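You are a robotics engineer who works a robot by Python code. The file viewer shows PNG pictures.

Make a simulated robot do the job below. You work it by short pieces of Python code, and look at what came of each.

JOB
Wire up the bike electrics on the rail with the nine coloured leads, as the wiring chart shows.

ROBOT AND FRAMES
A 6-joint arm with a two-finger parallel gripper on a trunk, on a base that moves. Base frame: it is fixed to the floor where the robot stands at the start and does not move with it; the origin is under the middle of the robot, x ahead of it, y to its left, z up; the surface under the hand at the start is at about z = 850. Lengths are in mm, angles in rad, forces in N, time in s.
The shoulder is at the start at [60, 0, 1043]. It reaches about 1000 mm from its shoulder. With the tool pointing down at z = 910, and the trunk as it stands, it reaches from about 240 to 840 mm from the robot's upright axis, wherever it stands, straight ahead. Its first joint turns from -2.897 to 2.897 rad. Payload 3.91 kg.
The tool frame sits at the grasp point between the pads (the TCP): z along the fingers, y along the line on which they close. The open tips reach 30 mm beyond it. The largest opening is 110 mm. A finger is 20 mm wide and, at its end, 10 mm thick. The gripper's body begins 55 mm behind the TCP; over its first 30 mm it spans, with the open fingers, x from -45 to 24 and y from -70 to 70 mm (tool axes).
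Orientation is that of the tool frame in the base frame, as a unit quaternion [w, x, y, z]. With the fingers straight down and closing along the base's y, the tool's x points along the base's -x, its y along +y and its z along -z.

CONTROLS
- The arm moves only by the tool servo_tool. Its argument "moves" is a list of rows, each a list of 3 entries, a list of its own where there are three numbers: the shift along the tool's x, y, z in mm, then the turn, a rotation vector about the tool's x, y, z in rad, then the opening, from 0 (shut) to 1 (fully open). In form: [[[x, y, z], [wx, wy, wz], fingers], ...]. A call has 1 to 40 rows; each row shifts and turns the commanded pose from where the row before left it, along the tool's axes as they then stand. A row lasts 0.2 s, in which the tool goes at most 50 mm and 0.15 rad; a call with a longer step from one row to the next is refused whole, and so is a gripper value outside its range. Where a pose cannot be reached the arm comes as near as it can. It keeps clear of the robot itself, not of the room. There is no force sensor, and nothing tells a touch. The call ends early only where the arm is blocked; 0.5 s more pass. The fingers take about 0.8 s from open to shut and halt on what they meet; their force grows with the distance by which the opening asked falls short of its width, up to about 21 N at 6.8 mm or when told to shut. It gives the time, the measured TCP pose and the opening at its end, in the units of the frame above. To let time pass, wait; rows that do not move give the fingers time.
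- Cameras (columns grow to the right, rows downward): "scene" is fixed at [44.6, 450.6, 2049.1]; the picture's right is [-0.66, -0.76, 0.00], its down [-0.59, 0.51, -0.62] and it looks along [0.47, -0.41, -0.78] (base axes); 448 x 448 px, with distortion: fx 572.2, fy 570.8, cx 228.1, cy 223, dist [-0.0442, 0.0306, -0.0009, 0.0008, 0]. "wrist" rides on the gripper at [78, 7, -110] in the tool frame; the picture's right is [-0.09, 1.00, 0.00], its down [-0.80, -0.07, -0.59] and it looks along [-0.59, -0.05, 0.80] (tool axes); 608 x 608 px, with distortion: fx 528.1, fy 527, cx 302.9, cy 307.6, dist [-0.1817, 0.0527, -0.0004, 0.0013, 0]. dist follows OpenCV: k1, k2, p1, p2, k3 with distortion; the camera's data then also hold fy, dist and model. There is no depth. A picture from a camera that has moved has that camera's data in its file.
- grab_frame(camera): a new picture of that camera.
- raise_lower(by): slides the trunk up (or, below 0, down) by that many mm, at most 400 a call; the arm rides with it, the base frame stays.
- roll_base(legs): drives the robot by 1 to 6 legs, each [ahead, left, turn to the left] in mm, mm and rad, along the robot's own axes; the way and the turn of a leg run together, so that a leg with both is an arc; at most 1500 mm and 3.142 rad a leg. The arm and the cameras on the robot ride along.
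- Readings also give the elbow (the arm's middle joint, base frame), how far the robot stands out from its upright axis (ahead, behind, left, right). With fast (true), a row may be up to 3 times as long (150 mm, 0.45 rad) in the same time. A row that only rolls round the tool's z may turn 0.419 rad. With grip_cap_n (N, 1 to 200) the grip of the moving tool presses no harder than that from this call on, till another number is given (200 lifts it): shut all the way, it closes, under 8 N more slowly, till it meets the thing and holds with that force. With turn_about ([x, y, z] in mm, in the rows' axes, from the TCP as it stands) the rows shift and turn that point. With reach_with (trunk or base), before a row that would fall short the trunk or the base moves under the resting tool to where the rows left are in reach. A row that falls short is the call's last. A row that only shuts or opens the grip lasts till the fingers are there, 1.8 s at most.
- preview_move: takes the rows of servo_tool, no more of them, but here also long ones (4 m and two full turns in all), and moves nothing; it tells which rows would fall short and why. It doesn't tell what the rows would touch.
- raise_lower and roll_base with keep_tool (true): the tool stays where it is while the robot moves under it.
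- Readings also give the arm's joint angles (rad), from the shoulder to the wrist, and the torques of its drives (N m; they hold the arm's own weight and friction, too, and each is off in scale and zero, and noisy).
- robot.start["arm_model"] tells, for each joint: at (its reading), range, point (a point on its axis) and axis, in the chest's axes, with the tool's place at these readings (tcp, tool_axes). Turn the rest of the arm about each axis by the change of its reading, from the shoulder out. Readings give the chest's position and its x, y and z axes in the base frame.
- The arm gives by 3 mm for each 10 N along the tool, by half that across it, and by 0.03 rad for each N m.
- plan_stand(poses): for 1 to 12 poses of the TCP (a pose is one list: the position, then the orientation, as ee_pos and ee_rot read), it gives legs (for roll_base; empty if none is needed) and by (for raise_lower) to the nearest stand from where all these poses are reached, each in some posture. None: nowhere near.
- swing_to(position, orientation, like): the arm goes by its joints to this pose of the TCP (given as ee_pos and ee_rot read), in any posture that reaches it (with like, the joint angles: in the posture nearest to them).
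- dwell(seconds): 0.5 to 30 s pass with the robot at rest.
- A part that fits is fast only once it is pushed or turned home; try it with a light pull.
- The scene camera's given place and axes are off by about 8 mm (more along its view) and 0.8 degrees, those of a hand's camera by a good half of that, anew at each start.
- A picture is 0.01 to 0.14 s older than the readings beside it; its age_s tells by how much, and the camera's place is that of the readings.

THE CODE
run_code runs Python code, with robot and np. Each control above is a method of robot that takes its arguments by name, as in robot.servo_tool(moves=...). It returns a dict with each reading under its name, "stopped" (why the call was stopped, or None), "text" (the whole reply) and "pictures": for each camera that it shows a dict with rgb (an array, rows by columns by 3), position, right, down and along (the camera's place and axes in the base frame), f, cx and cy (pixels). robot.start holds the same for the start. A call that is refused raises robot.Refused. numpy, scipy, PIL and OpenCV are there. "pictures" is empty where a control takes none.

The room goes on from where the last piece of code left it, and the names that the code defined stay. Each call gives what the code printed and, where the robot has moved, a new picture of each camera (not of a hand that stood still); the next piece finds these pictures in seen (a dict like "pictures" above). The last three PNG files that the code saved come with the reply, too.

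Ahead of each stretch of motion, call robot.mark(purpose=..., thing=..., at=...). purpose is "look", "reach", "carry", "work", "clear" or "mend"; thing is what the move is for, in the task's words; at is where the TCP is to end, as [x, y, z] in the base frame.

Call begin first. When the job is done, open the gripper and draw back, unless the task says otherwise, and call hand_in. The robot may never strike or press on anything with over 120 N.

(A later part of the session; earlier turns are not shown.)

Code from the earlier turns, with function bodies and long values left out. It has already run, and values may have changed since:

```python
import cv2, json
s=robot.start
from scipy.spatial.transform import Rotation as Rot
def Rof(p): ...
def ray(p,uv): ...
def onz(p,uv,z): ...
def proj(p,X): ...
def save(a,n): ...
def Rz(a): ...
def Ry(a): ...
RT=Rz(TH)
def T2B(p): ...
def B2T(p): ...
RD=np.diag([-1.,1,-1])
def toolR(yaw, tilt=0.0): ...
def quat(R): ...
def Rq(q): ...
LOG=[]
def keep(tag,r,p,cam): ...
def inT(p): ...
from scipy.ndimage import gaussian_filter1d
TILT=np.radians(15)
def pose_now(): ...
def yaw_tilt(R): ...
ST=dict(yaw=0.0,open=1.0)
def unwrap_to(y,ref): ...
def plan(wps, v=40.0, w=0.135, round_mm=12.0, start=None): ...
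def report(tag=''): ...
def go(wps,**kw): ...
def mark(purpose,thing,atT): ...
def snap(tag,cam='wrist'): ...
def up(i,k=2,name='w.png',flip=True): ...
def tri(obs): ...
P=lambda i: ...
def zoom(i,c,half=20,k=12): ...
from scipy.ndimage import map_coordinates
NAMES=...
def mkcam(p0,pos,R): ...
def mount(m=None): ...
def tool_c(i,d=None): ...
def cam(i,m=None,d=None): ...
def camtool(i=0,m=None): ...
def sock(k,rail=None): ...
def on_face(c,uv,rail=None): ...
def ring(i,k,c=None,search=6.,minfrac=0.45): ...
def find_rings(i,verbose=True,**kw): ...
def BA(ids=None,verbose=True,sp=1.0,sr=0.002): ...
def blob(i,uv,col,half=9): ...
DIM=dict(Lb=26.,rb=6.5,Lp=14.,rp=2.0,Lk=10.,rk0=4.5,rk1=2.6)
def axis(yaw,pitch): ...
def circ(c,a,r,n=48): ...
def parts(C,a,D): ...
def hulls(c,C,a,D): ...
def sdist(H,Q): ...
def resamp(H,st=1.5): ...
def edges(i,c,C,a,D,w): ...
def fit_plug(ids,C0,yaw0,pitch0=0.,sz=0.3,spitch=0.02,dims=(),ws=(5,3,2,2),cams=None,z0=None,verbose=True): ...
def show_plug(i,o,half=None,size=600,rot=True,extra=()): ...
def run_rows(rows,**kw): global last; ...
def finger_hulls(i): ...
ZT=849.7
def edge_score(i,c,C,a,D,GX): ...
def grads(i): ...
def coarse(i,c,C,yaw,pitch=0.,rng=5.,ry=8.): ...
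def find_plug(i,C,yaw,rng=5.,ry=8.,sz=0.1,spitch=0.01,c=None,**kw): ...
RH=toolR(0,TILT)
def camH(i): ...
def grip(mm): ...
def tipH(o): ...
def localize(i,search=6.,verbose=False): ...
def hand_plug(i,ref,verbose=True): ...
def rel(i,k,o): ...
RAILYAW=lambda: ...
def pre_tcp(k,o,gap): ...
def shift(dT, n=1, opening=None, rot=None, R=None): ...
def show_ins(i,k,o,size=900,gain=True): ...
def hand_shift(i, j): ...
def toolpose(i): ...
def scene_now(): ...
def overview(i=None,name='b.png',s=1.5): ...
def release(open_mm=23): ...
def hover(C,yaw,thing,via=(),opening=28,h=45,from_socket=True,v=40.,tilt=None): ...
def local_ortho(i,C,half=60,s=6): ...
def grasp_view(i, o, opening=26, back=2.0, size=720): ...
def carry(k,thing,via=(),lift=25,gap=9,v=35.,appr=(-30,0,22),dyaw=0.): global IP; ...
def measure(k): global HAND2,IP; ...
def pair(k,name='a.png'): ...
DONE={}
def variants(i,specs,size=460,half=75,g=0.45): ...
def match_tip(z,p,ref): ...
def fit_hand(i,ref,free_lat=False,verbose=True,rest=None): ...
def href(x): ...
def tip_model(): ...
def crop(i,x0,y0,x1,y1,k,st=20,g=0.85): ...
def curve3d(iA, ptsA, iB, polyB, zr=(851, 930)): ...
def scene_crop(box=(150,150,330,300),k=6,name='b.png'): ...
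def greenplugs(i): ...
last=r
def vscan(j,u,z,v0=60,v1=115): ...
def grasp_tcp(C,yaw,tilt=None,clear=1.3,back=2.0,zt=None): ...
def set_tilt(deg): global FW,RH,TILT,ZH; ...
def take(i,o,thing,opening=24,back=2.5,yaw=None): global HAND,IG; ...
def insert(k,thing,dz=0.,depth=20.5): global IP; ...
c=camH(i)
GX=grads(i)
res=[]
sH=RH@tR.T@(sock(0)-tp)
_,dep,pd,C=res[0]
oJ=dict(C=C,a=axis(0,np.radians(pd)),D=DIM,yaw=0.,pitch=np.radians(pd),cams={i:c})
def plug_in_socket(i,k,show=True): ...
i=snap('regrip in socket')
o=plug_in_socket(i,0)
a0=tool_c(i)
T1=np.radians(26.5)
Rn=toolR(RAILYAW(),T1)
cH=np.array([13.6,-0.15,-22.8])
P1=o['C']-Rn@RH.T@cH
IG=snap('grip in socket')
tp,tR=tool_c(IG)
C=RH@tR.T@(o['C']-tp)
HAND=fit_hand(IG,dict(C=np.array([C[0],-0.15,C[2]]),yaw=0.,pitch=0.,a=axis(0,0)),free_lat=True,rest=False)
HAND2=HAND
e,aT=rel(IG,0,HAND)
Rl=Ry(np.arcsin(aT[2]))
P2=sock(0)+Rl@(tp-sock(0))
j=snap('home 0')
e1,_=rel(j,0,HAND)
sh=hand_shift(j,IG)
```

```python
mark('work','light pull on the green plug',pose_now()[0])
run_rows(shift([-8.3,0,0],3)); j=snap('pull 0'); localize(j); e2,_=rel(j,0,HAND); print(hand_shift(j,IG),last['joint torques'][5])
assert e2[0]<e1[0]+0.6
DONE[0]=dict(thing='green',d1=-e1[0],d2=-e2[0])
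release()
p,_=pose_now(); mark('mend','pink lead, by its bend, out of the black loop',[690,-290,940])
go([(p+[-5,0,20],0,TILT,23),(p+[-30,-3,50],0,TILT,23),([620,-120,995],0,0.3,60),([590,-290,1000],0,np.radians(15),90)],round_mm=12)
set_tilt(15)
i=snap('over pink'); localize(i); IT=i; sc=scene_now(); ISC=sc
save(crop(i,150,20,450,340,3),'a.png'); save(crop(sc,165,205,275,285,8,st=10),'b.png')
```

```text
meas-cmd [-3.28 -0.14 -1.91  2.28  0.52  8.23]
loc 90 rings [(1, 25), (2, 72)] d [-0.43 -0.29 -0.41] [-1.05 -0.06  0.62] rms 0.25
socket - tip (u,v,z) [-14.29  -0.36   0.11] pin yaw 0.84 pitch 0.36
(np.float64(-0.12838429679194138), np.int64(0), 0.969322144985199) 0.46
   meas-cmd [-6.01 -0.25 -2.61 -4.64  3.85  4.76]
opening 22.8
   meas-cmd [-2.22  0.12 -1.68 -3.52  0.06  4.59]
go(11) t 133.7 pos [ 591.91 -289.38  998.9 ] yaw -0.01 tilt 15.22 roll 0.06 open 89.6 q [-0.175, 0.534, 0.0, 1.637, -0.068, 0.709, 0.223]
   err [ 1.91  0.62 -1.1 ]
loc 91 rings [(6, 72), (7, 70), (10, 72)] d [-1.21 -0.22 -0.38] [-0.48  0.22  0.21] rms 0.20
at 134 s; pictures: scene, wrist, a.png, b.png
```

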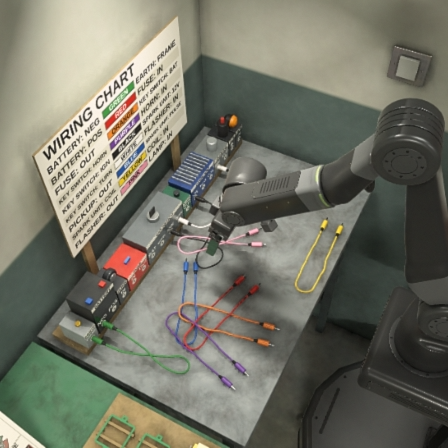

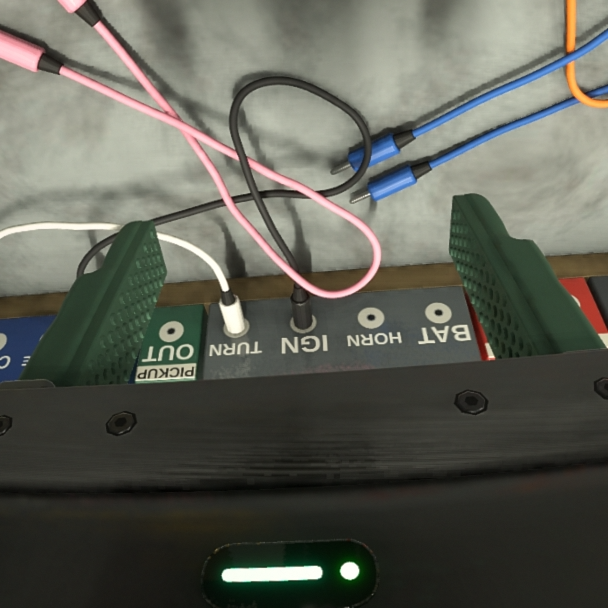

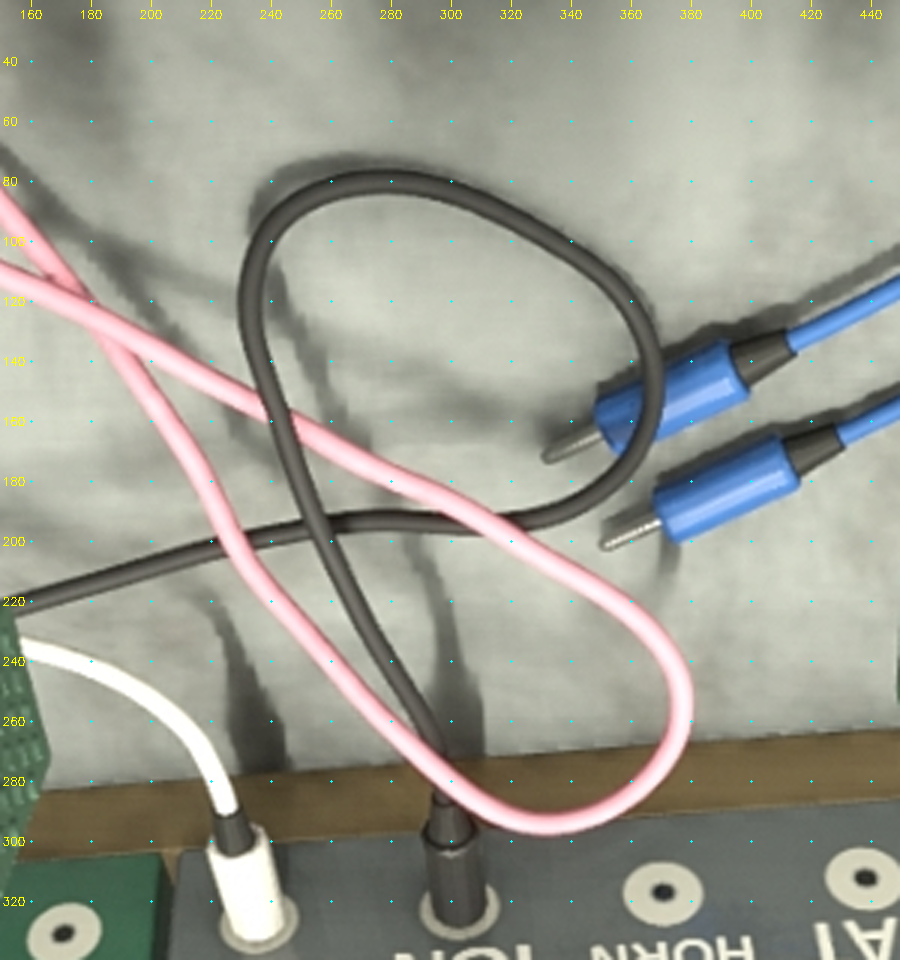

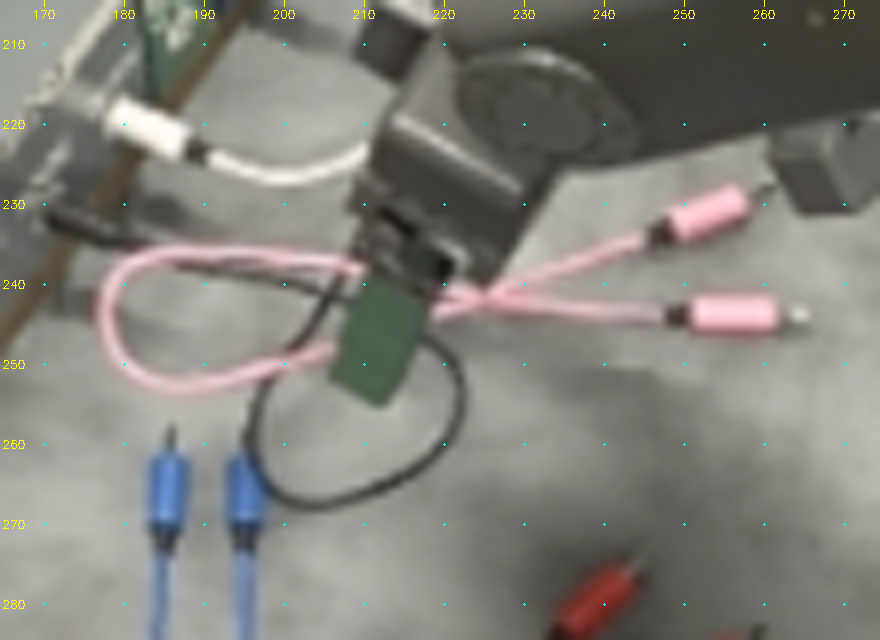

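```python
PB=[(206,248),(198,250.5),(190,252.7),(185,252.7),(180.5,250.3),(178,246),(177.7,242),(179.5,238.3),(184,236.5),(192,236),(200,236.8),(209,238)]
PK=curve3d(IT,[(320,199),(350,217),(368,232),(377,252),(372,273),(357,287),(333,294),(312,289),(295,276),(265,244)],ISC,PB,zr=(870,935))
```

```text
(320, 199) [ 638.73 -283.38  906.5 ] miss 1.1
(350, 217) [ 632.07 -271.8   927.  ] miss 0.6
(368, 232) [ 645.71 -263.81  922.5 ] miss 0.0
(377, 252) [ 686.04 -255.77  896.5 ] miss 0.1
(372, 273) [ 700.05 -258.33  898.5 ] miss 0.1
(357, 287) [ 710.29 -266.51  899.  ] miss 0.1
(333, 294) [ 716.69 -279.97  897.5 ] miss 0.1
(312, 289) [ 721.64 -291.85  888.5 ] miss 0.0
(295, 276) [ 729.37 -302.19  870.5 ] miss 0.1
(265, 244) [ 665.93 -311.6   904.5 ] miss 0.0
at 134 s; pictures: none, as the robot has not moved
```

```python
GA=np.array([711.5,-268.5,899.]); yawA=np.radians(-57); tcpA=GA+[0,0,24]
mark('mend','pink lead, by its bend, out of the black loop',tcpA)
go([([690,-272,980],yawA*0.85,0.04,24),(tcpA+[0,0,26],yawA,0.,16)],round_mm=10)
i=snap('hover pink bend'); IA=i
a=crop(i,180,60,430,300,3); c=cam(i)
for X in list(PK[3:7])+[GA]:
    q=proj(c,X); cv2.circle(a,(int((q[0]-180+.5)*3),int((q[1]-60+.5)*3)),3,(0,0,255),-1)
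save(a,'a.png')
```

```text
meas-cmd [-3.16  2.01 -0.46 -6.9   5.42 -0.64]
go(9) t 136.0 pos [ 710.66 -266.99  950.3 ] yaw -57.30 tilt -0.00 roll -0.36 open 16.2 q [-0.161, 0.92, 0.0, 1.054, 0.0, 1.171, 1.162]
   err [-0.84  1.51  1.3 ]
at 136 s; pictures: scene, wrist, a.png
```

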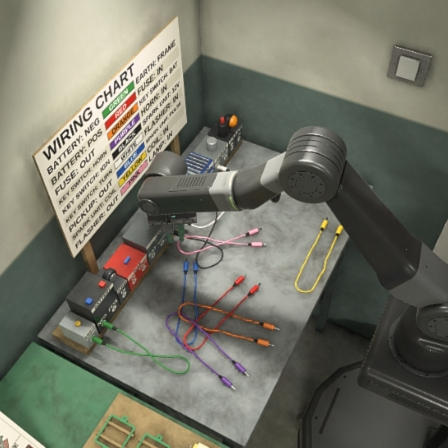

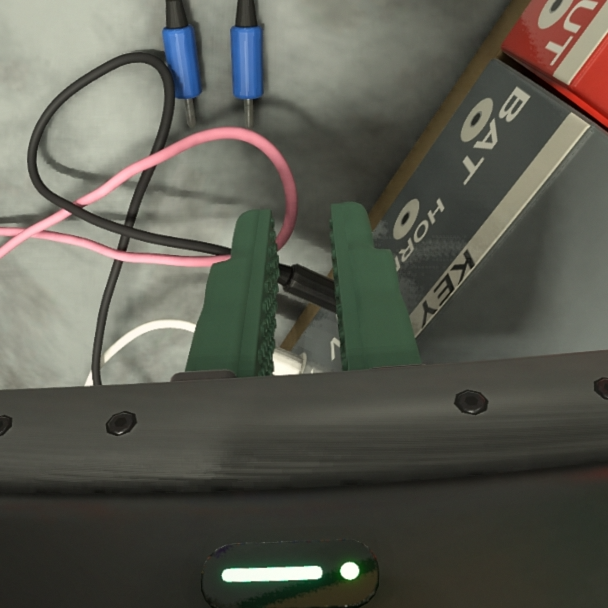

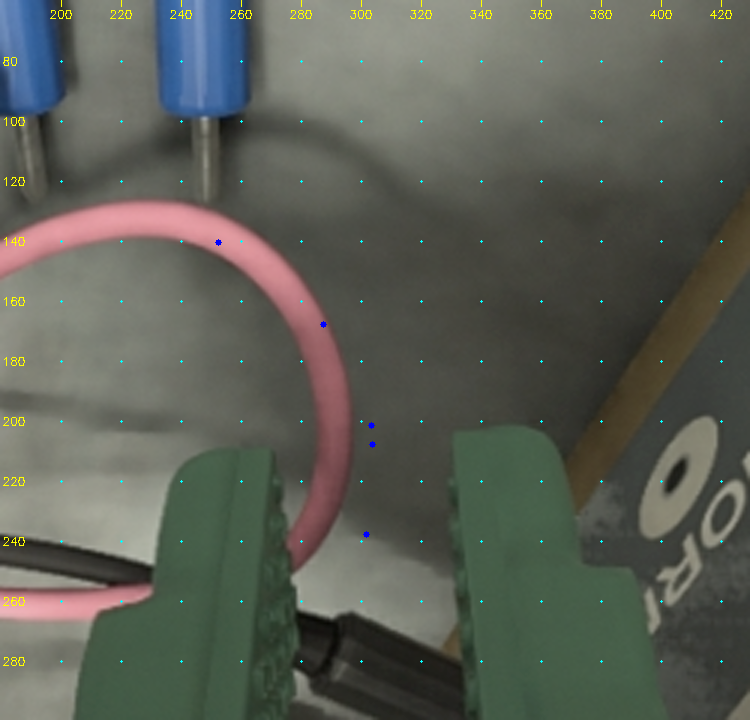

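```python
PA=[(150,162),(185,143),(210,134),(230,132),(252,137),(270,150),(284,171),(291,200),(289,222),(280,242),(262,255),(230,260),(200,261),(150,257)]
PK=curve3d(IT,[(377,252),(372,273),(357,287),(345,292),(333,294),(312,289)],IA,PA,zr=(885,915))
GA=PK[2]*0.7+PK[3]*0.3; d=PK[4]-PK[1]; yawA=np.arctan2(d[1],d[0]); print(GA,np.degrees(yawA))
assert np.linalg.norm(GA-[709,-269,901])<9
tcpA=GA+[0,0,23.5]
go([(tcpA+[0,0,12],yawA,0.,15),(tcpA,yawA,0.,15)],start=tool_c(IA),v=15,round_mm=3)
run_rows([[[0,0,0],[0,0,0],0.0]],grip_cap_n=6); print(last['opening'])
i=snap('pinch pink'); save(crop(i,180,100,430,320,2),'a.png')
if last['opening']>2.5:
    mark('mend','pink lead, drawn out of the black loop',[700,-270,1190])
    go([(tcpA+[3,4,30],yawA,0.,0),([735,-250,1040],yawA+0.15,0.,0),([735,-250,1085],yawA+0.3,0.03,0)],v=17,round_mm=8)
    sc=scene_crop((140,160,300,290),6)
```

```text
(377, 252) [ 669.18 -258.12  912.5 ] miss 0.1
(372, 273) [ 698.34 -258.54  900.  ] miss 0.3
(357, 287) [ 706.1  -266.83  902.5 ] miss 0.7
(345, 292) [ 708.4  -273.49  903.5 ] miss 0.4
(333, 294) [ 709.36 -280.09  903.5 ] miss 0.5
(312, 289) [ 704.97 -291.28  902.5 ] miss 0.1
[ 706.79 -268.83  902.8 ] -62.920960909875596
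   meas-cmd [-3.68  1.11 -0.79 -2.22  2.49  3.58]
go(3) t 137.2 pos [ 706.23 -269.55  926.1 ] yaw -62.67 tilt -0.08 roll 0.21 open 15.1 q [-0.155, 0.941, 0.0, 1.093, 0.003, 1.105, 1.253]
   err [-0.56 -0.72 -0.2 ]
   meas-cmd [-3.15  2.19 -1.09  0.6   2.63  3.59]
3.8
   meas-cmd [-3.88 -0.57 -4.05 -7.24  4.63  2.54]
go(11) t 140.9 pos [ 733.92 -252.76 1082.1 ] yaw -45.79 tilt 1.96 roll -0.40 open 3.8 q [-0.188, 0.845, 0.0, 0.806, -0.033, 1.475, 0.993]
   err [-1.08 -2.76 -2.9 ]
at 141 s; pictures: scene, wrist, a.png, b.png
```

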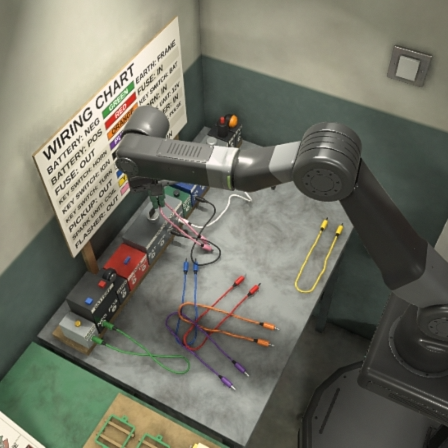

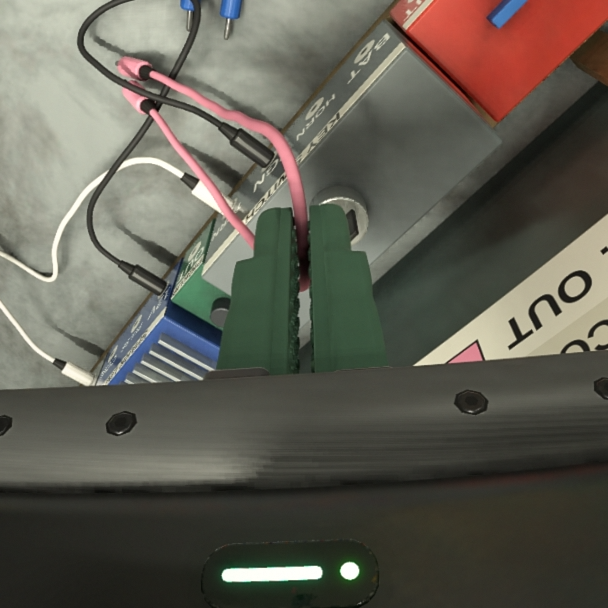

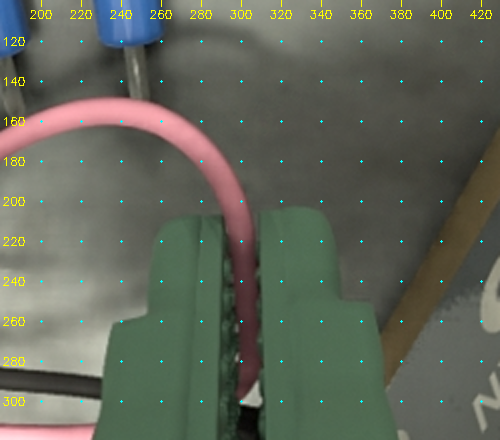

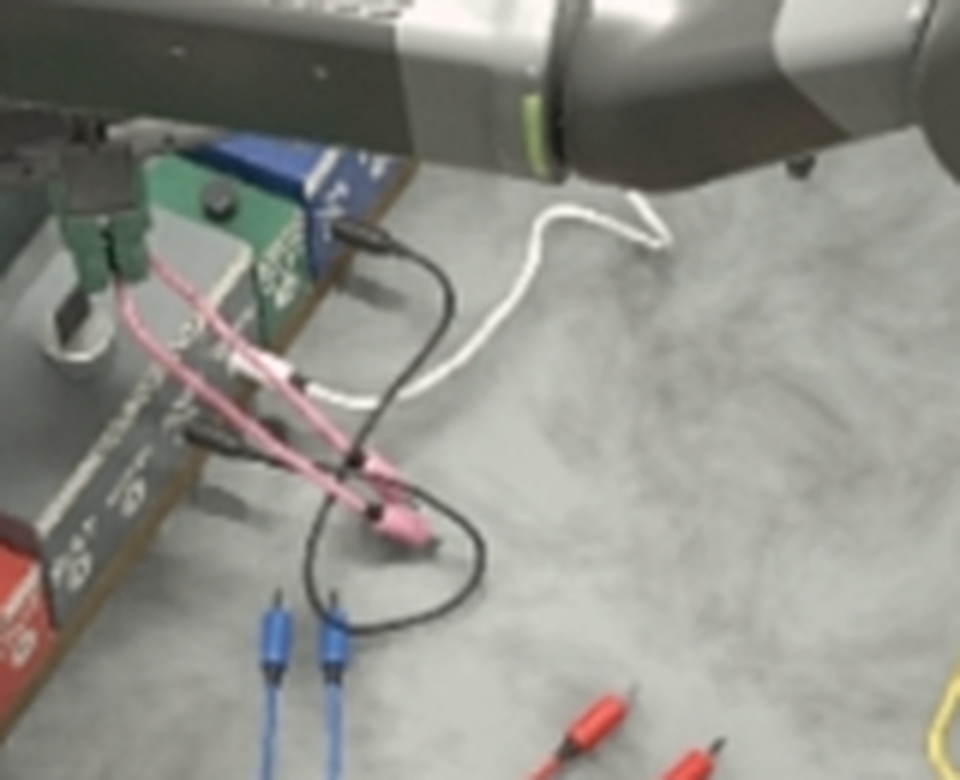

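```python
wp=[([715,-255,1170],np.radians(-55),0.03,0),([690,-275,1200],np.radians(-65),0.02,0),([590,-380,1205],np.radians(-125),0,0),([530,-440,1175],np.radians(-172),0,0)]
rows,_=plan(wp,v=16,w=0.11,round_mm=15); print(len(rows),robot.preview_move(moves=rows)['text'])
mark('carry','pink lead to the free table in front of its sockets',[510,-635,900])
go(wp,v=16,w=0.11,round_mm=15)
```

```text
27 every row is in reach
   meas-cmd [-2.16  0.67 -1.65 -1.98 -2.02 -1.43]
go(27) t 149.8 pos [ 530.83 -438.9  1175.1 ] yaw -172.23 tilt -0.42 roll -0.25 open 3.8 q [0.157, 0.361, 0.0, 1.297, 0.007, 1.478, 2.848]
   err [0.83 1.1  0.1 ]
at 150 s; pictures: scene, wrist
```

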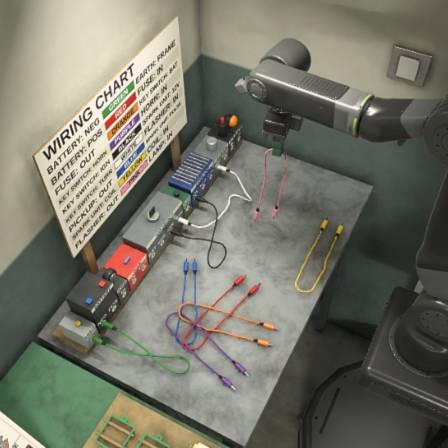

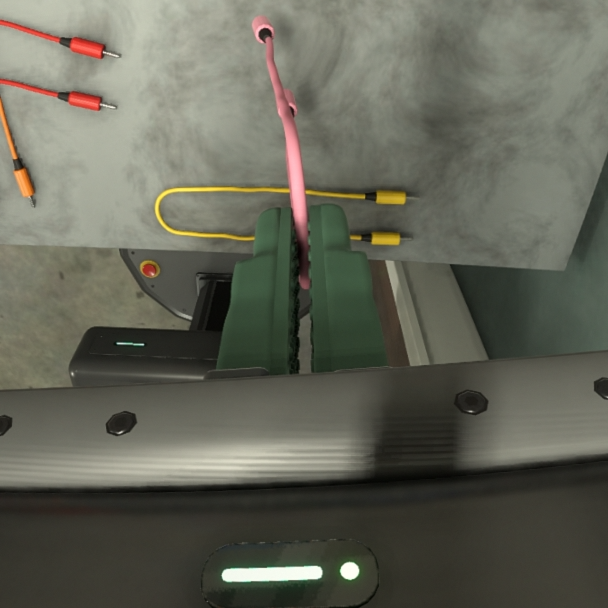

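```python
AM=s['arm_model']
def fk(q):
    Rm=np.eye(3); t=np.zeros(3); out=[]
    for j in range(7):
        pt=Rm@np.array(AM['point'][j])+t; ax=Rm@np.array(AM['axis'][j]); out.append((pt,ax))
        if np.linalg.norm(ax)>0.5:
            Q=Rot.from_rotvec(ax/np.linalg.norm(ax)*(q[j]-AM['at'][j])).as_matrix(); t=Q@(t-pt)+pt; Rm=Q@Rm
    return out,Rm@np.array(AM['tcp'])+t,Rm@np.array(AM['tool_axes']).T
CH=B2T([133.3,-276.3,1042.4]); CR=RT.T@Rz(0.376)
def fkT(q):
    o,p,R=fk(q); return [(CR@a+CH,CR@b) for a,b in o],CR@p+CH,CR@R
def wrist_view(i):
    o,p,R=fkT(LOG[i]['q']); W,a6=o[5]; c=cam(i); ctr=proj(c,(W+p)/2+[0,0,60]); x0,y0=int(ctr[0]-65),int(max(ctr[1]-65,0)); k=5
    im=np.ascontiguousarray(crop(i,x0,y0,x0+130,y0+130,k,st=1000,g=0.6))
    def dr(X,col):
        for q in proj(c,np.array(X).reshape(-1,3)): cv2.circle(im,(int((q[0]-x0+.5)*k),int((q[1]-y0+.5)*k)),1,col,-1)
    for d,col in ((50,(255,0,0)),(0,(255,255,0)),(-50,(0,255,0)),(-100,(0,255,255))): dr(circ(W+a6*d,a6,42),col)
    for z in (-55,-85):
        B=np.array([[-45,-70,z],[24,-70,z],[24,70,z],[-45,70,z],[-45,-70,z]],float)
        dr(np.concatenate([np.linspace(B[n],B[n+1],20) for n in range(4)])@R.T+p,(255,0,255))
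    return im
sc=scene_now(); sl=[n for n,L in enumerate(LOG) if L['cam']=='scene']; print(sl)
save(np.vstack([np.hstack([wrist_view(3),wrist_view(6)]),np.hstack([wrist_view(sl[-2]),wrist_view(sc)])]),'a.png')
```

```text
[1, 3, 6, 16, 23, 27, 31, 37, 43, 47, 48, 49, 51, 52, 53, 54, 55, 56, 57, 58, 59, 60, 61, 63, 65, 66, 68, 72, 86, 92, 95, 96]
at 152 s; pictures: a.png
```

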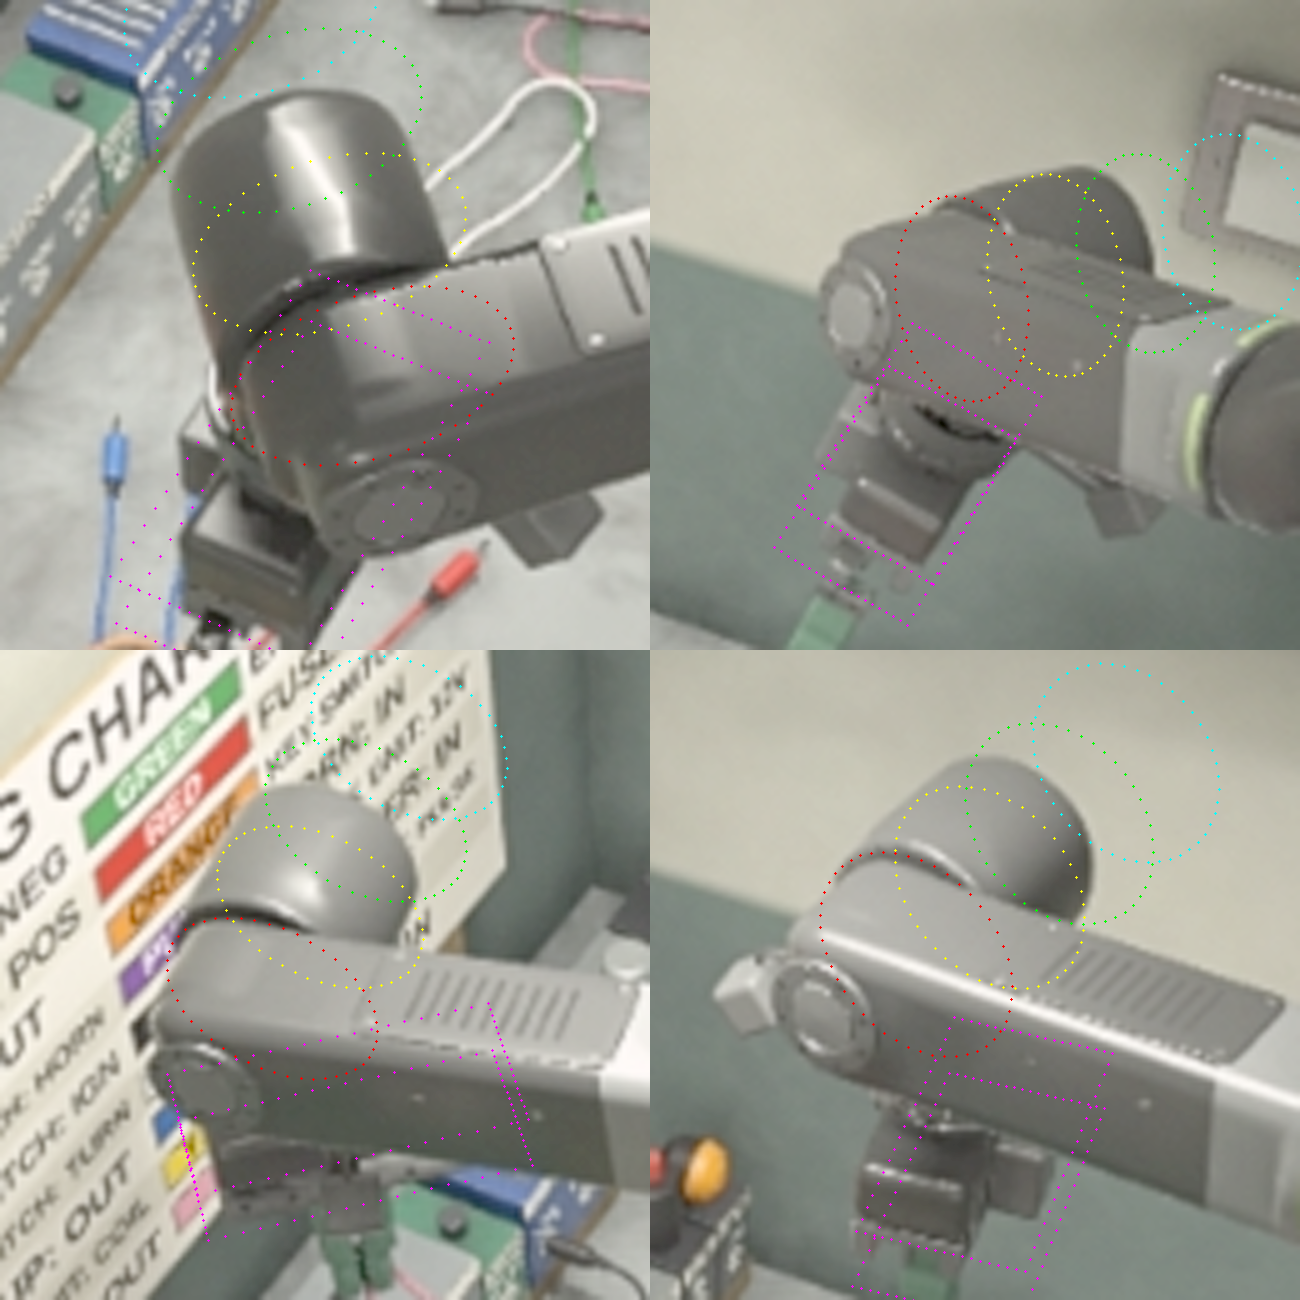

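```python
y=ST['yaw']
wp=[([527,-432,1135],y,0,0),([523,-470,1095],y,0,0),([518,-560,1020],y-0.05,0,0),([515,-618,945],y-0.1,0,0),([513,-634,892],y-0.1,0,0)]
rows,_=plan(wp,v=18,round_mm=15); print(len(rows),robot.preview_move(moves=rows)['text'])
go(wp,v=18,round_mm=15)
sc=overview()
```

```text
21 every row is in reach
   meas-cmd [-3.94 -0.61 -1.6  -3.95 -1.7   1.97]
go(21) t 156.9 pos [ 510.93 -634.75  891.7 ] yaw -177.53 tilt 0.02 roll 0.11 open 3.8 q [0.539, 0.845, 0.0, 1.417, -0.003, 0.88, 2.564]
   err [-2.07 -0.75 -0.3 ]
at 157 s; pictures: scene, wrist, b.png
```

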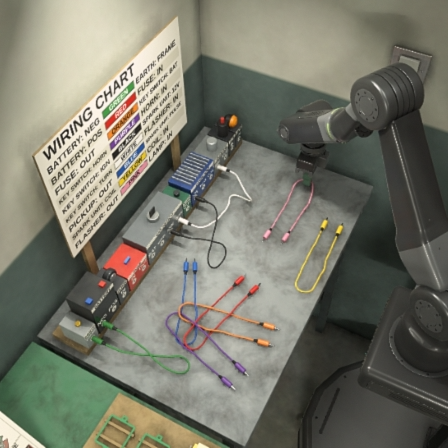

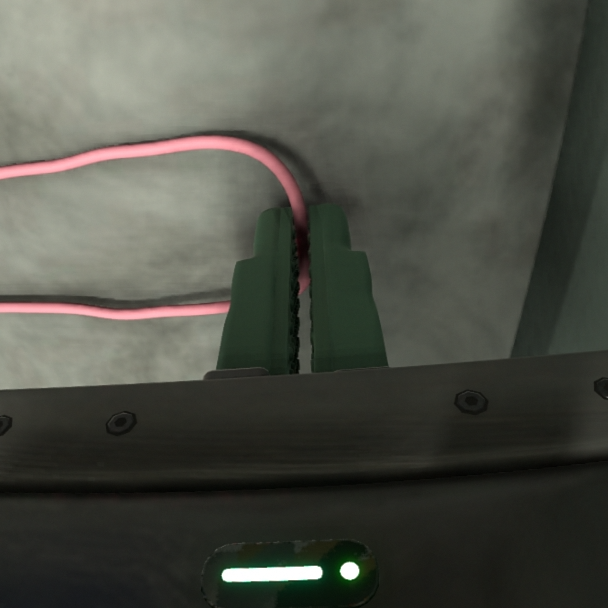

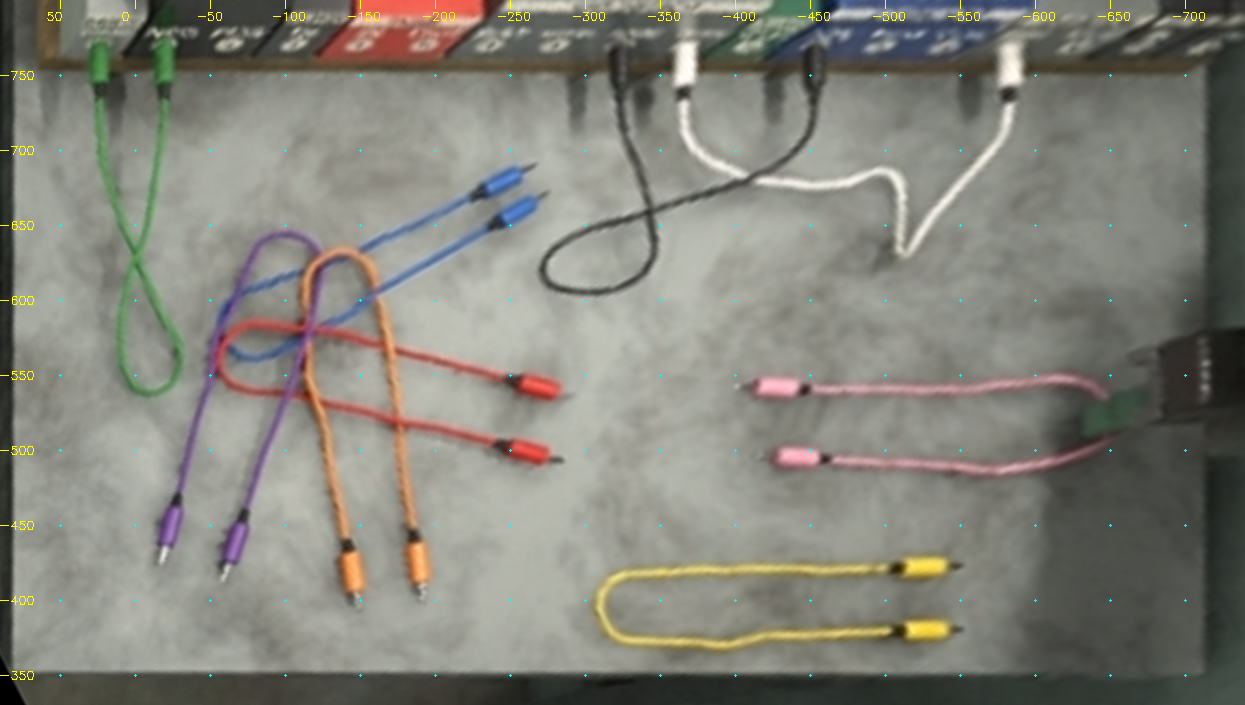

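```python
c=cam(sc)
def on_v(uv,v): d=ray(c,uv)[0]; return c['position']+d*(v-c['position'][1])/d[1]
print('lamp lens',on_v((233.3,121),-677),'lamp body',on_v((229,119),-677),'coil top',on_v((222.5,120),-635),'coil base',on_v((222.5,133),-635),'can',on_v((211.5,141),-572))
print('box top',on_face(cam(5),(210,372)),on_face(cam(5),(255,370)),on_face(cam(5),(330,368)))
def toolR(yaw,tilt=0.,roll=0.): return Rz(yaw)@Rot.from_rotvec([roll,0,0]).as_matrix()@Ry(-tilt)@RD
def yaw_tilt_roll(R):
    yaw=np.arctan2(-R[0,1],R[1,1]); roll=np.arcsin(R[2,1]); Q=Rot.from_rotvec([-roll,0,0]).as_matrix()@Rz(-yaw)@R
    return yaw,np.arctan2(Q[0,2],-Q[2,2]),roll
def yaw_tilt(R): return yaw_tilt_roll(R)[:2]
def plan(wps,v=40.,w=0.135,round_mm=12.,start=None):
    # wps: (pos_T, yaw, tilt, opening_mm[, roll]); smooth path from the present pose
    p0,R0=pose_now() if start is None else start
    y0,t0,r0=yaw_tilt_roll(R0); y0=unwrap_to(y0,ST['yaw'])
    K=np.array([np.r_[p0,y0,t0,ST['open']*110,r0]]+[np.r_[x[0],x[1],x[2],x[3],x[4] if len(x)>4 else 0.] for x in wps],float)
    def cost(D): return np.maximum(np.linalg.norm(D[...,:3],axis=-1)/v,np.linalg.norm(D[...,[3,4,6]],axis=-1)/w)
    c=np.maximum(cost(np.diff(K,axis=0)),1e-3); cs=np.r_[0,np.cumsum(c)]
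    n=max(int(cs[-1]*40),20); ss=np.linspace(0,cs[-1],n)
    D=np.stack([np.interp(ss,cs,K[:,i]) for i in range(7)],1); sig=round_mm/v*(n/cs[-1])
    if len(K)>2 and sig>0:
        pad=min(int(4*sig)+1,n-1); E=np.r_[2*D[0]-D[pad:0:-1],D,2*D[-1]-D[-2:-pad-2:-1]]
        D=gaussian_filter1d(E,sig,axis=0,mode='nearest')[pad:-pad]; D[0]=K[0]; D[-1]=K[-1]
    cs=np.r_[0,np.cumsum(cost(np.diff(D,axis=0)))+1e-9*np.arange(1,n)]; L=cs[-1]
    N=max(int(np.ceil(L+1.0)),1) if L>0.3 else 1; sp=np.ones(N)
    if N>=3: sp[0]=0.55; sp[-1]=0.45
    sp=np.r_[0,np.cumsum(sp)]/sp.sum()*L; Q=np.stack([np.interp(sp,cs,D[:,i]) for i in range(7)],1)
    rows=[]; p,R=p0,R0
    for q in Q[1:]:
        Rn=toolR(q[3],q[4],q[6])
        rows.append([[float(x) for x in R.T@(q[:3]-p)],[float(x) for x in Rot.from_matrix(R.T@Rn).as_rotvec()],float(np.clip(q[5]/110,0,1))]); p,R=q[:3],Rn
    return rows,K[-1]
def scene_plug(sc,C):
    return onz(cam(sc),blob(sc,proj(cam(sc),[C[0],C[1],ZT+6]),None,8),ZT+6)
C=scene_plug(sc,[538,-428]); print(C)
p,_=pose_now(); y=ST['yaw']; mark('clear','pink lead',p+[0,15,45])
run_rows([[[0,0,0],[0,0,0],16/110]],grip_cap_n=200)
i=hover(C,np.radians(89),'pink lead, first plug',from_socket=False,via=[(p+[0,2,32],y,0,16),([520,-570,955],y+0.9,0.03,24)],opening=26)
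o=find_plug(i,C,np.radians(89),rng=8,ry=8); save(grasp_view(i,o,24,back=2.5,size=480),'a.png')
```

```text
lamp lens [ 767.42 -677.    952.78] lamp body [ 781.04 -677.    954.73] coil top [ 778.96 -635.    985.37] coil base [ 779.87 -635.    936.69] can [ 779.82 -572.    959.85]
box top [[ 746.08 -673.91  931.06]] [[ 746.25 -634.4   931.86]] [[ 746.52 -570.25  934.85]]
[ 538.06 -426.21  855.7 ]
   meas-cmd [-4.24 -0.28 -1.8  -1.64 -0.05  4.34]
   meas-cmd [-2.91  0.6  -0.59 -0.83  2.66 -1.25]
go(37) t 165.6 pos [ 540.09 -434.68  928.9 ] yaw 88.68 tilt 15.04 roll 0.16 open 26.0 q [0.26, 0.709, 0.0, 1.517, 0.304, 1.002, -1.981]
   err [2.2  0.7  1.54]
plug [ 535.72 -423.11  855.69] yaw 86.9 pitch -0.1 {} n 158 rms 0.52
at 166 s; pictures: scene, wrist, a.png
```

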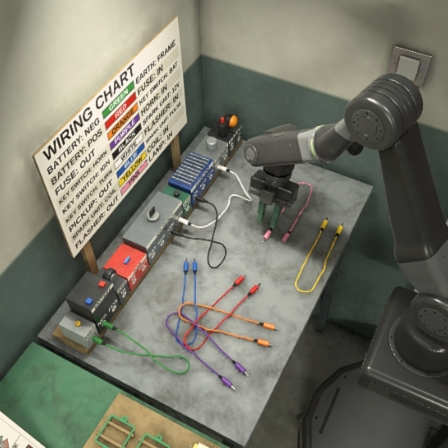

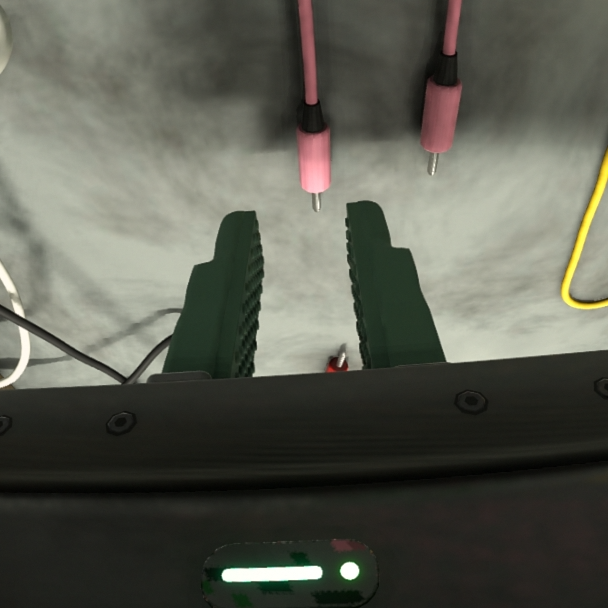

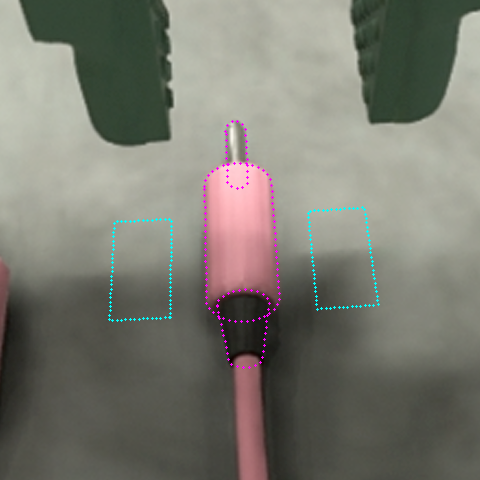

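```python
ROLL=0.
def pre_tcp(k,o,gap):
    return sock(k)-[gap,0,0]-Rz(RAILYAW())@Rot.from_rotvec([ROLL,0,0]).as_matrix()@tipH(o)
def carry(k,thing,via=(),lift=25,gap=9,v=35.,appr=(-30,0,22),dyaw=0.):
    p0,_=pose_now(); y0=ST['yaw']; Pp=pre_tcp(k,HAND,gap); yr=RAILYAW()
    wp=([(p0+[0,0,lift],y0,TILT,0)] if lift else [])+[(np.array(x[0],float),np.radians(x[1]),TILT,0,np.radians(x[2]) if len(x)>2 else 0.) for x in via]+[(Pp+appr,yr+np.radians(dyaw),TILT,0,ROLL),(Pp,yr,TILT,0,ROLL)]
    rows,_=plan(wp,v=v,round_mm=7); t=robot.preview_move(moves=rows[:40])['text']
    if 'every row' not in t: print(t); raise RuntimeError('reach')
    mark('carry',thing+' to '+NAMES[k],pre_tcp(k,HAND,-13)); go(wp,v=v,round_mm=7)
    return measure(k)
ROLL=np.radians(-20)
print(pre_tcp(17,HAND2,9), toolR(0,TILT,ROLL)@[0,0,-100])
if take(i,o,'pink lead, first plug',24,back=2.0):
    k=17; e,aT=carry(k,'pink lead',via=[([590,-455,955],65),([660,-540,965],30,-8)],appr=(-18,14,30),dyaw=2)
    pair(k)
```

```text
[ 697.65 -668.75  914.83] [-25.88  33.04  90.77]
   meas-cmd [-4.09 -0.32 -1.52  0.03  2.62  1.98]
go(4) t 167.5 pos [ 533.86 -432.79  881.2 ] yaw 87.09 tilt 14.99 roll 0.04 open 24.5 q [0.258, 0.785, 0.0, 1.557, 0.335, 0.88, -1.997]
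   err [-1.37 -0.52 -1.16]
   meas-cmd [-4.7  -0.52 -1.52  1.7   3.7   2.14]
opening 10.7
in hand [  9.38  -0.07 -27.1 ] yaw 0.3 pitch -0.2 tip [ 35.82   0.08 -27.2 ] n 52 rms 0.39
   meas-cmd [-5.37  2.51 -1.28  2.38 -2.87  1.86]
go(15) t 172.4 pos [ 699.97 -664.67  919.6 ] yaw -0.39 tilt 15.40 roll -19.96 open 10.7 q [0.386, 1.004, 0.0, 1.11, -0.344, 0.67, -0.192]
   err [-1.31  2.73  1.26]
loc 100 rings [(16, 65), (17, 47)] d [ 0.73  0.48 -0.93] [-0.27  0.58  0.29] rms 0.35
boot shift [-0.18  0.    0.86]
in hand [  9.02  -0.15 -27.09] yaw 0.4 pitch 0.2 tip [ 35.47   0.04 -27.  ] n 85 rms 0.40
socket - tip (u,v,z) [ 9.23 -2.69 -0.75] pin yaw 0.22 pitch 0.40
at 172 s; pictures: scene, wrist, a.png
```

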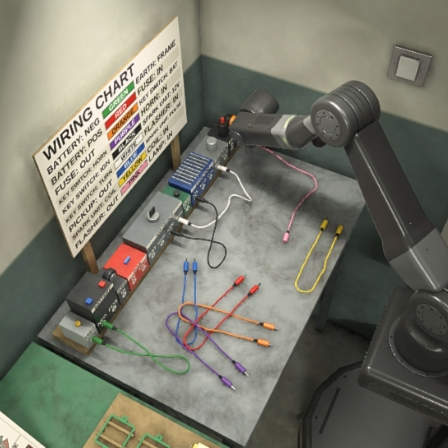

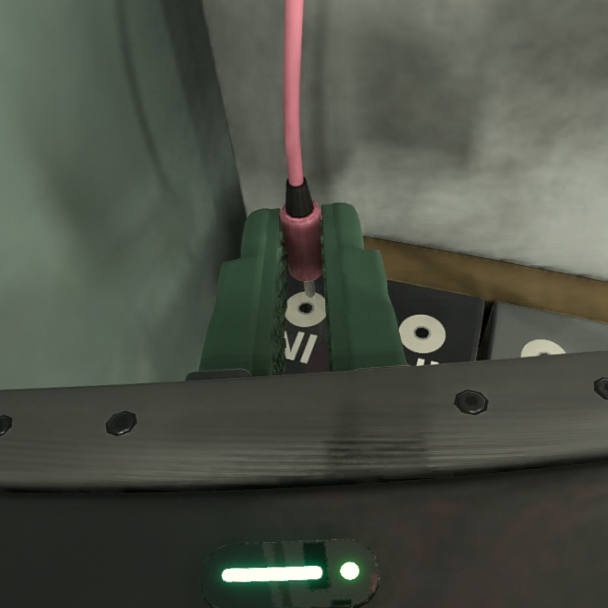

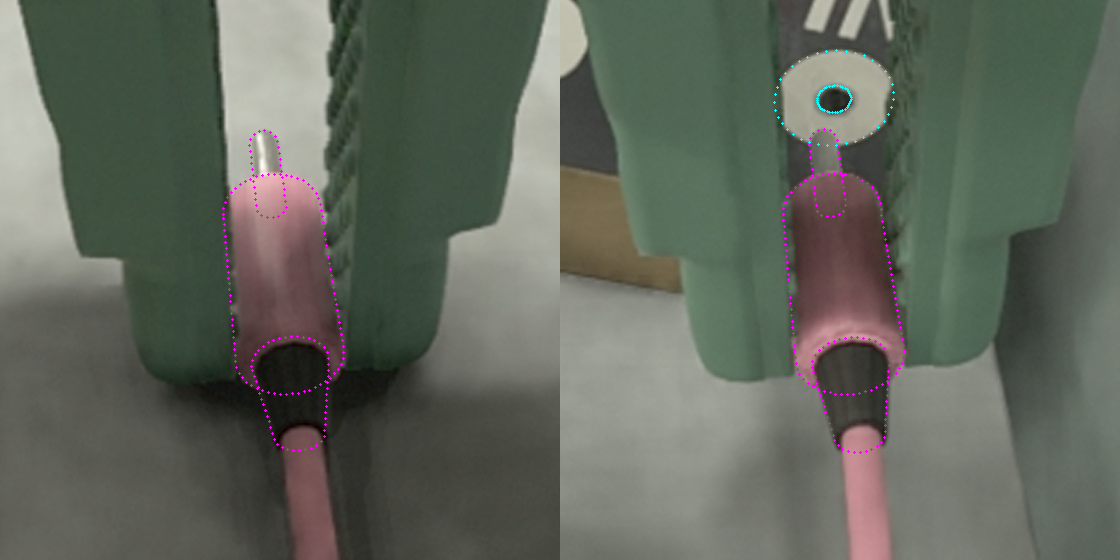

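```python
ok=insert(17,'pink',dz=-0.3); print(ok)
def scene_heading(sc,C,y0):
    c=cam(sc); C2,y2=None,None
    im=LOG[sc]['p']['rgb'].astype(float); g=np.arange(-22,22.1,1.); U,V=np.meshgrid(g,g)
    q=proj(c,np.c_[C[0]+U.ravel(),C[1]+V.ravel(),np.full(U.size,ZT+6)])
    px=np.stack([map_coordinates(im[...,ch],[q[:,1],q[:,0]],order=1) for ch in range(3)],1); sat=(px.max(1)-px.min(1)).reshape(U.shape)
    best=max(((sat[(abs(U*np.cos(y)+V*np.sin(y))<13)&(abs(-U*np.sin(y)+V*np.cos(y))<5)].mean(),y) for y in y0+np.radians(np.arange(-60,61,3))))
    return best[1]
if ok:
    sc=scene_now(); C=onz(cam(sc),blob(sc,(286.5,236),None,8),ZT+6); y=scene_heading(sc,C,np.radians(95)); print(C,np.degrees(y))
    release(); p,_=pose_now(); ROLL=0.
    i=hover(C,y,'pink lead, second plug',from_socket=False,via=[(p+[-4,7,19],0,TILT,23,np.radians(-20)),(p+[-25,22,42],0.1,TILT,23,np.radians(-18)),([620,-560,965],0.7,TILT,26,np.radians(-6))],opening=28)
    o=find_plug(i,C,y,rng=8,ry=12); save(grasp_view(i,o,24,back=2.5,size=480),'a.png')
```

```text
socket - tip (u,v,z) [ 9.23 -2.69 -0.75] pin yaw 0.22 pitch 0.40
   meas-cmd [-4.24  0.69 -0.82  4.43 -0.88  3.79]
loc 101 rings [(15, 34), (16, 72), (17, 27)] d [ 0.09  0.4  -0.91] [ 1.   -0.55 -0.5 ] rms 0.32
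socket - tip (u,v,z) [ 2.32  1.17 -0.28] pin yaw 0.24 pitch 0.35
   meas-cmd [-4.18  0.36 -1.06  2.38 -2.87  1.86]
loc 102 rings [(15, 30), (16, 72), (17, 45)] d [ 0.3   1.   -0.52] [ 0.61 -0.15 -0.  ] rms 0.32
socket - tip (u,v,z) [ 2.36  0.07 -0.17] pin yaw 0.23 pitch 0.42
   meas-cmd [-8.99  0.39 -0.29  5.54 12.34 -2.8 ]
loc 103 rings [(15, 72), (16, 72)] d [-0.29  0.62 -0.31] [-0.29  0.1  -0.16] rms 0.26
socket - tip (u,v,z) [-13.88   0.17   0.26] pin yaw -0.07 pitch -0.47
PRESSED depth 13.78 slip -0.10 (0.96) wrist torque -4.11
   meas-cmd [ 0.01  1.26 -1.77  1.48 -4.6   4.46]
loc 104 rings [(15, 72), (16, 72)] d [-0.36  0.34  0.12] [ 0.08 -0.07 -0.29] rms 0.23
socket - tip (u,v,z) [-13.85   0.1    0.19] pin yaw 0.32 pitch 0.58
PULLED depth 13.70 slip -0.15 wrist torque 0.67
True
[ 492.31 -443.85  855.7 ] 113.0
   meas-cmd [-3.19  0.47 -1.47 -1.92  0.29  5.15]
opening 22.8
   meas-cmd [-2.57 -0.85 -3.98 -3.73  1.51 -0.69]
go(17) t 183.0 pos [ 497.63 -452.47  925.2 ] yaw 112.67 tilt 14.93 roll 0.10 open 27.5 q [0.293, 0.693, 0.0, 1.574, 0.229, 1.056, -2.389]
   err [ 1.74 -0.18 -2.16]
plug [ 490.51 -442.11  855.67] yaw 107.8 pitch -0.4 {} n 151 rms 0.37
at 183 s; pictures: scene, wrist, a.png
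```

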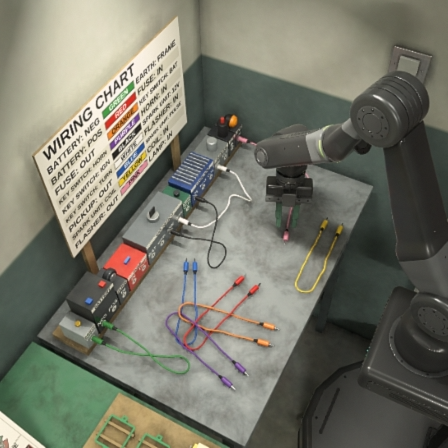

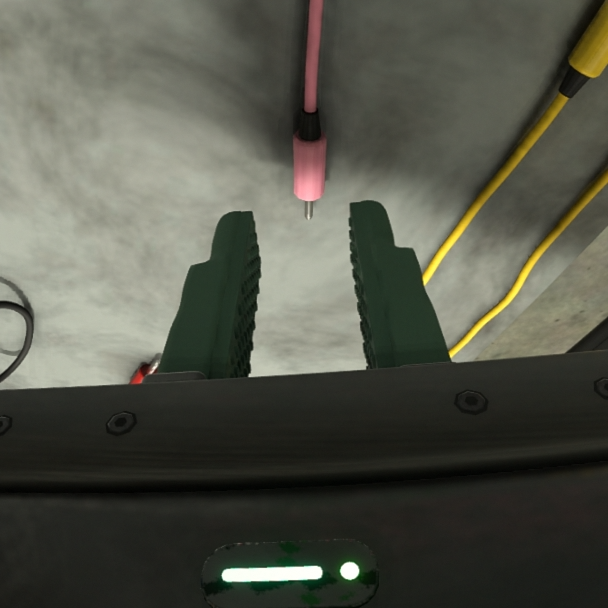

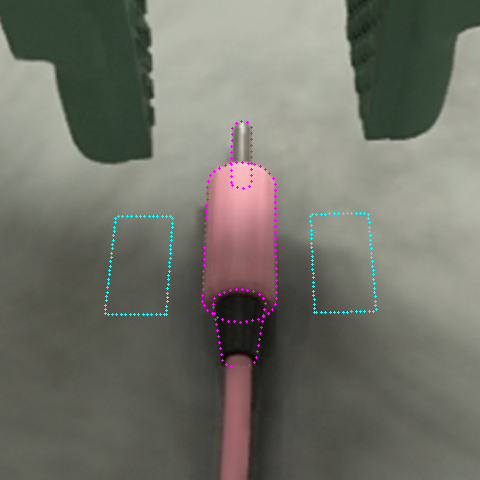

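```python
if take(i,o,'pink lead, second plug',24,back=2.0):
    k=15; e,aT=carry(k,'pink lead',via=[([565,-445,955],80),([650,-520,965],32)],appr=(-22,4,30),dyaw=2)
    pair(k)
```

```text
meas-cmd [-4.56  0.44 -1.28  1.59  2.93 -0.39]
go(4) t 184.1 pos [ 491.01 -449.36  884.6 ] yaw 107.78 tilt 15.32 roll -0.09 open 24.5 q [0.302, 0.761, 0.0, 1.613, 0.271, 0.937, -2.36]
   err [-2.3   1.48  2.24]
   meas-cmd [-4.84  0.55 -0.98  1.59  2.93 -0.39]
opening 10.7
in hand [  6.33  -0.08 -26.81] yaw 0.1 pitch -1.9 tip [ 32.76  -0.01 -27.7 ] n 61 rms 0.47
   meas-cmd [-3.4   0.01 -2.39 -3.03  2.25  4.86]
go(17) t 188.8 pos [ 706.05 -593.19  919.9 ] yaw 0.06 tilt 15.04 roll -0.26 open 10.7 q [0.37, 0.983, 0.0, 1.025, 0.113, 0.887, -0.428]
   err [ 1.39 -0.4  -0.55]
loc 108 rings [(13, 72), (15, 40), (16, 54), (17, 30)] d [-0.09 -0.22 -0.54] [-0.89 -0.43 -0.74] rms 0.27
boot shift [-0.19 -1.    0.63]
in hand [  6.28  -0.01 -26.82] yaw 0.3 pitch -2.2 tip [ 32.71   0.14 -27.85] n 90 rms 0.38
socket - tip (u,v,z) [7.19 0.82 1.26] pin yaw 0.21 pitch -2.15
at 189 s; pictures: scene, wrist, a.png
```

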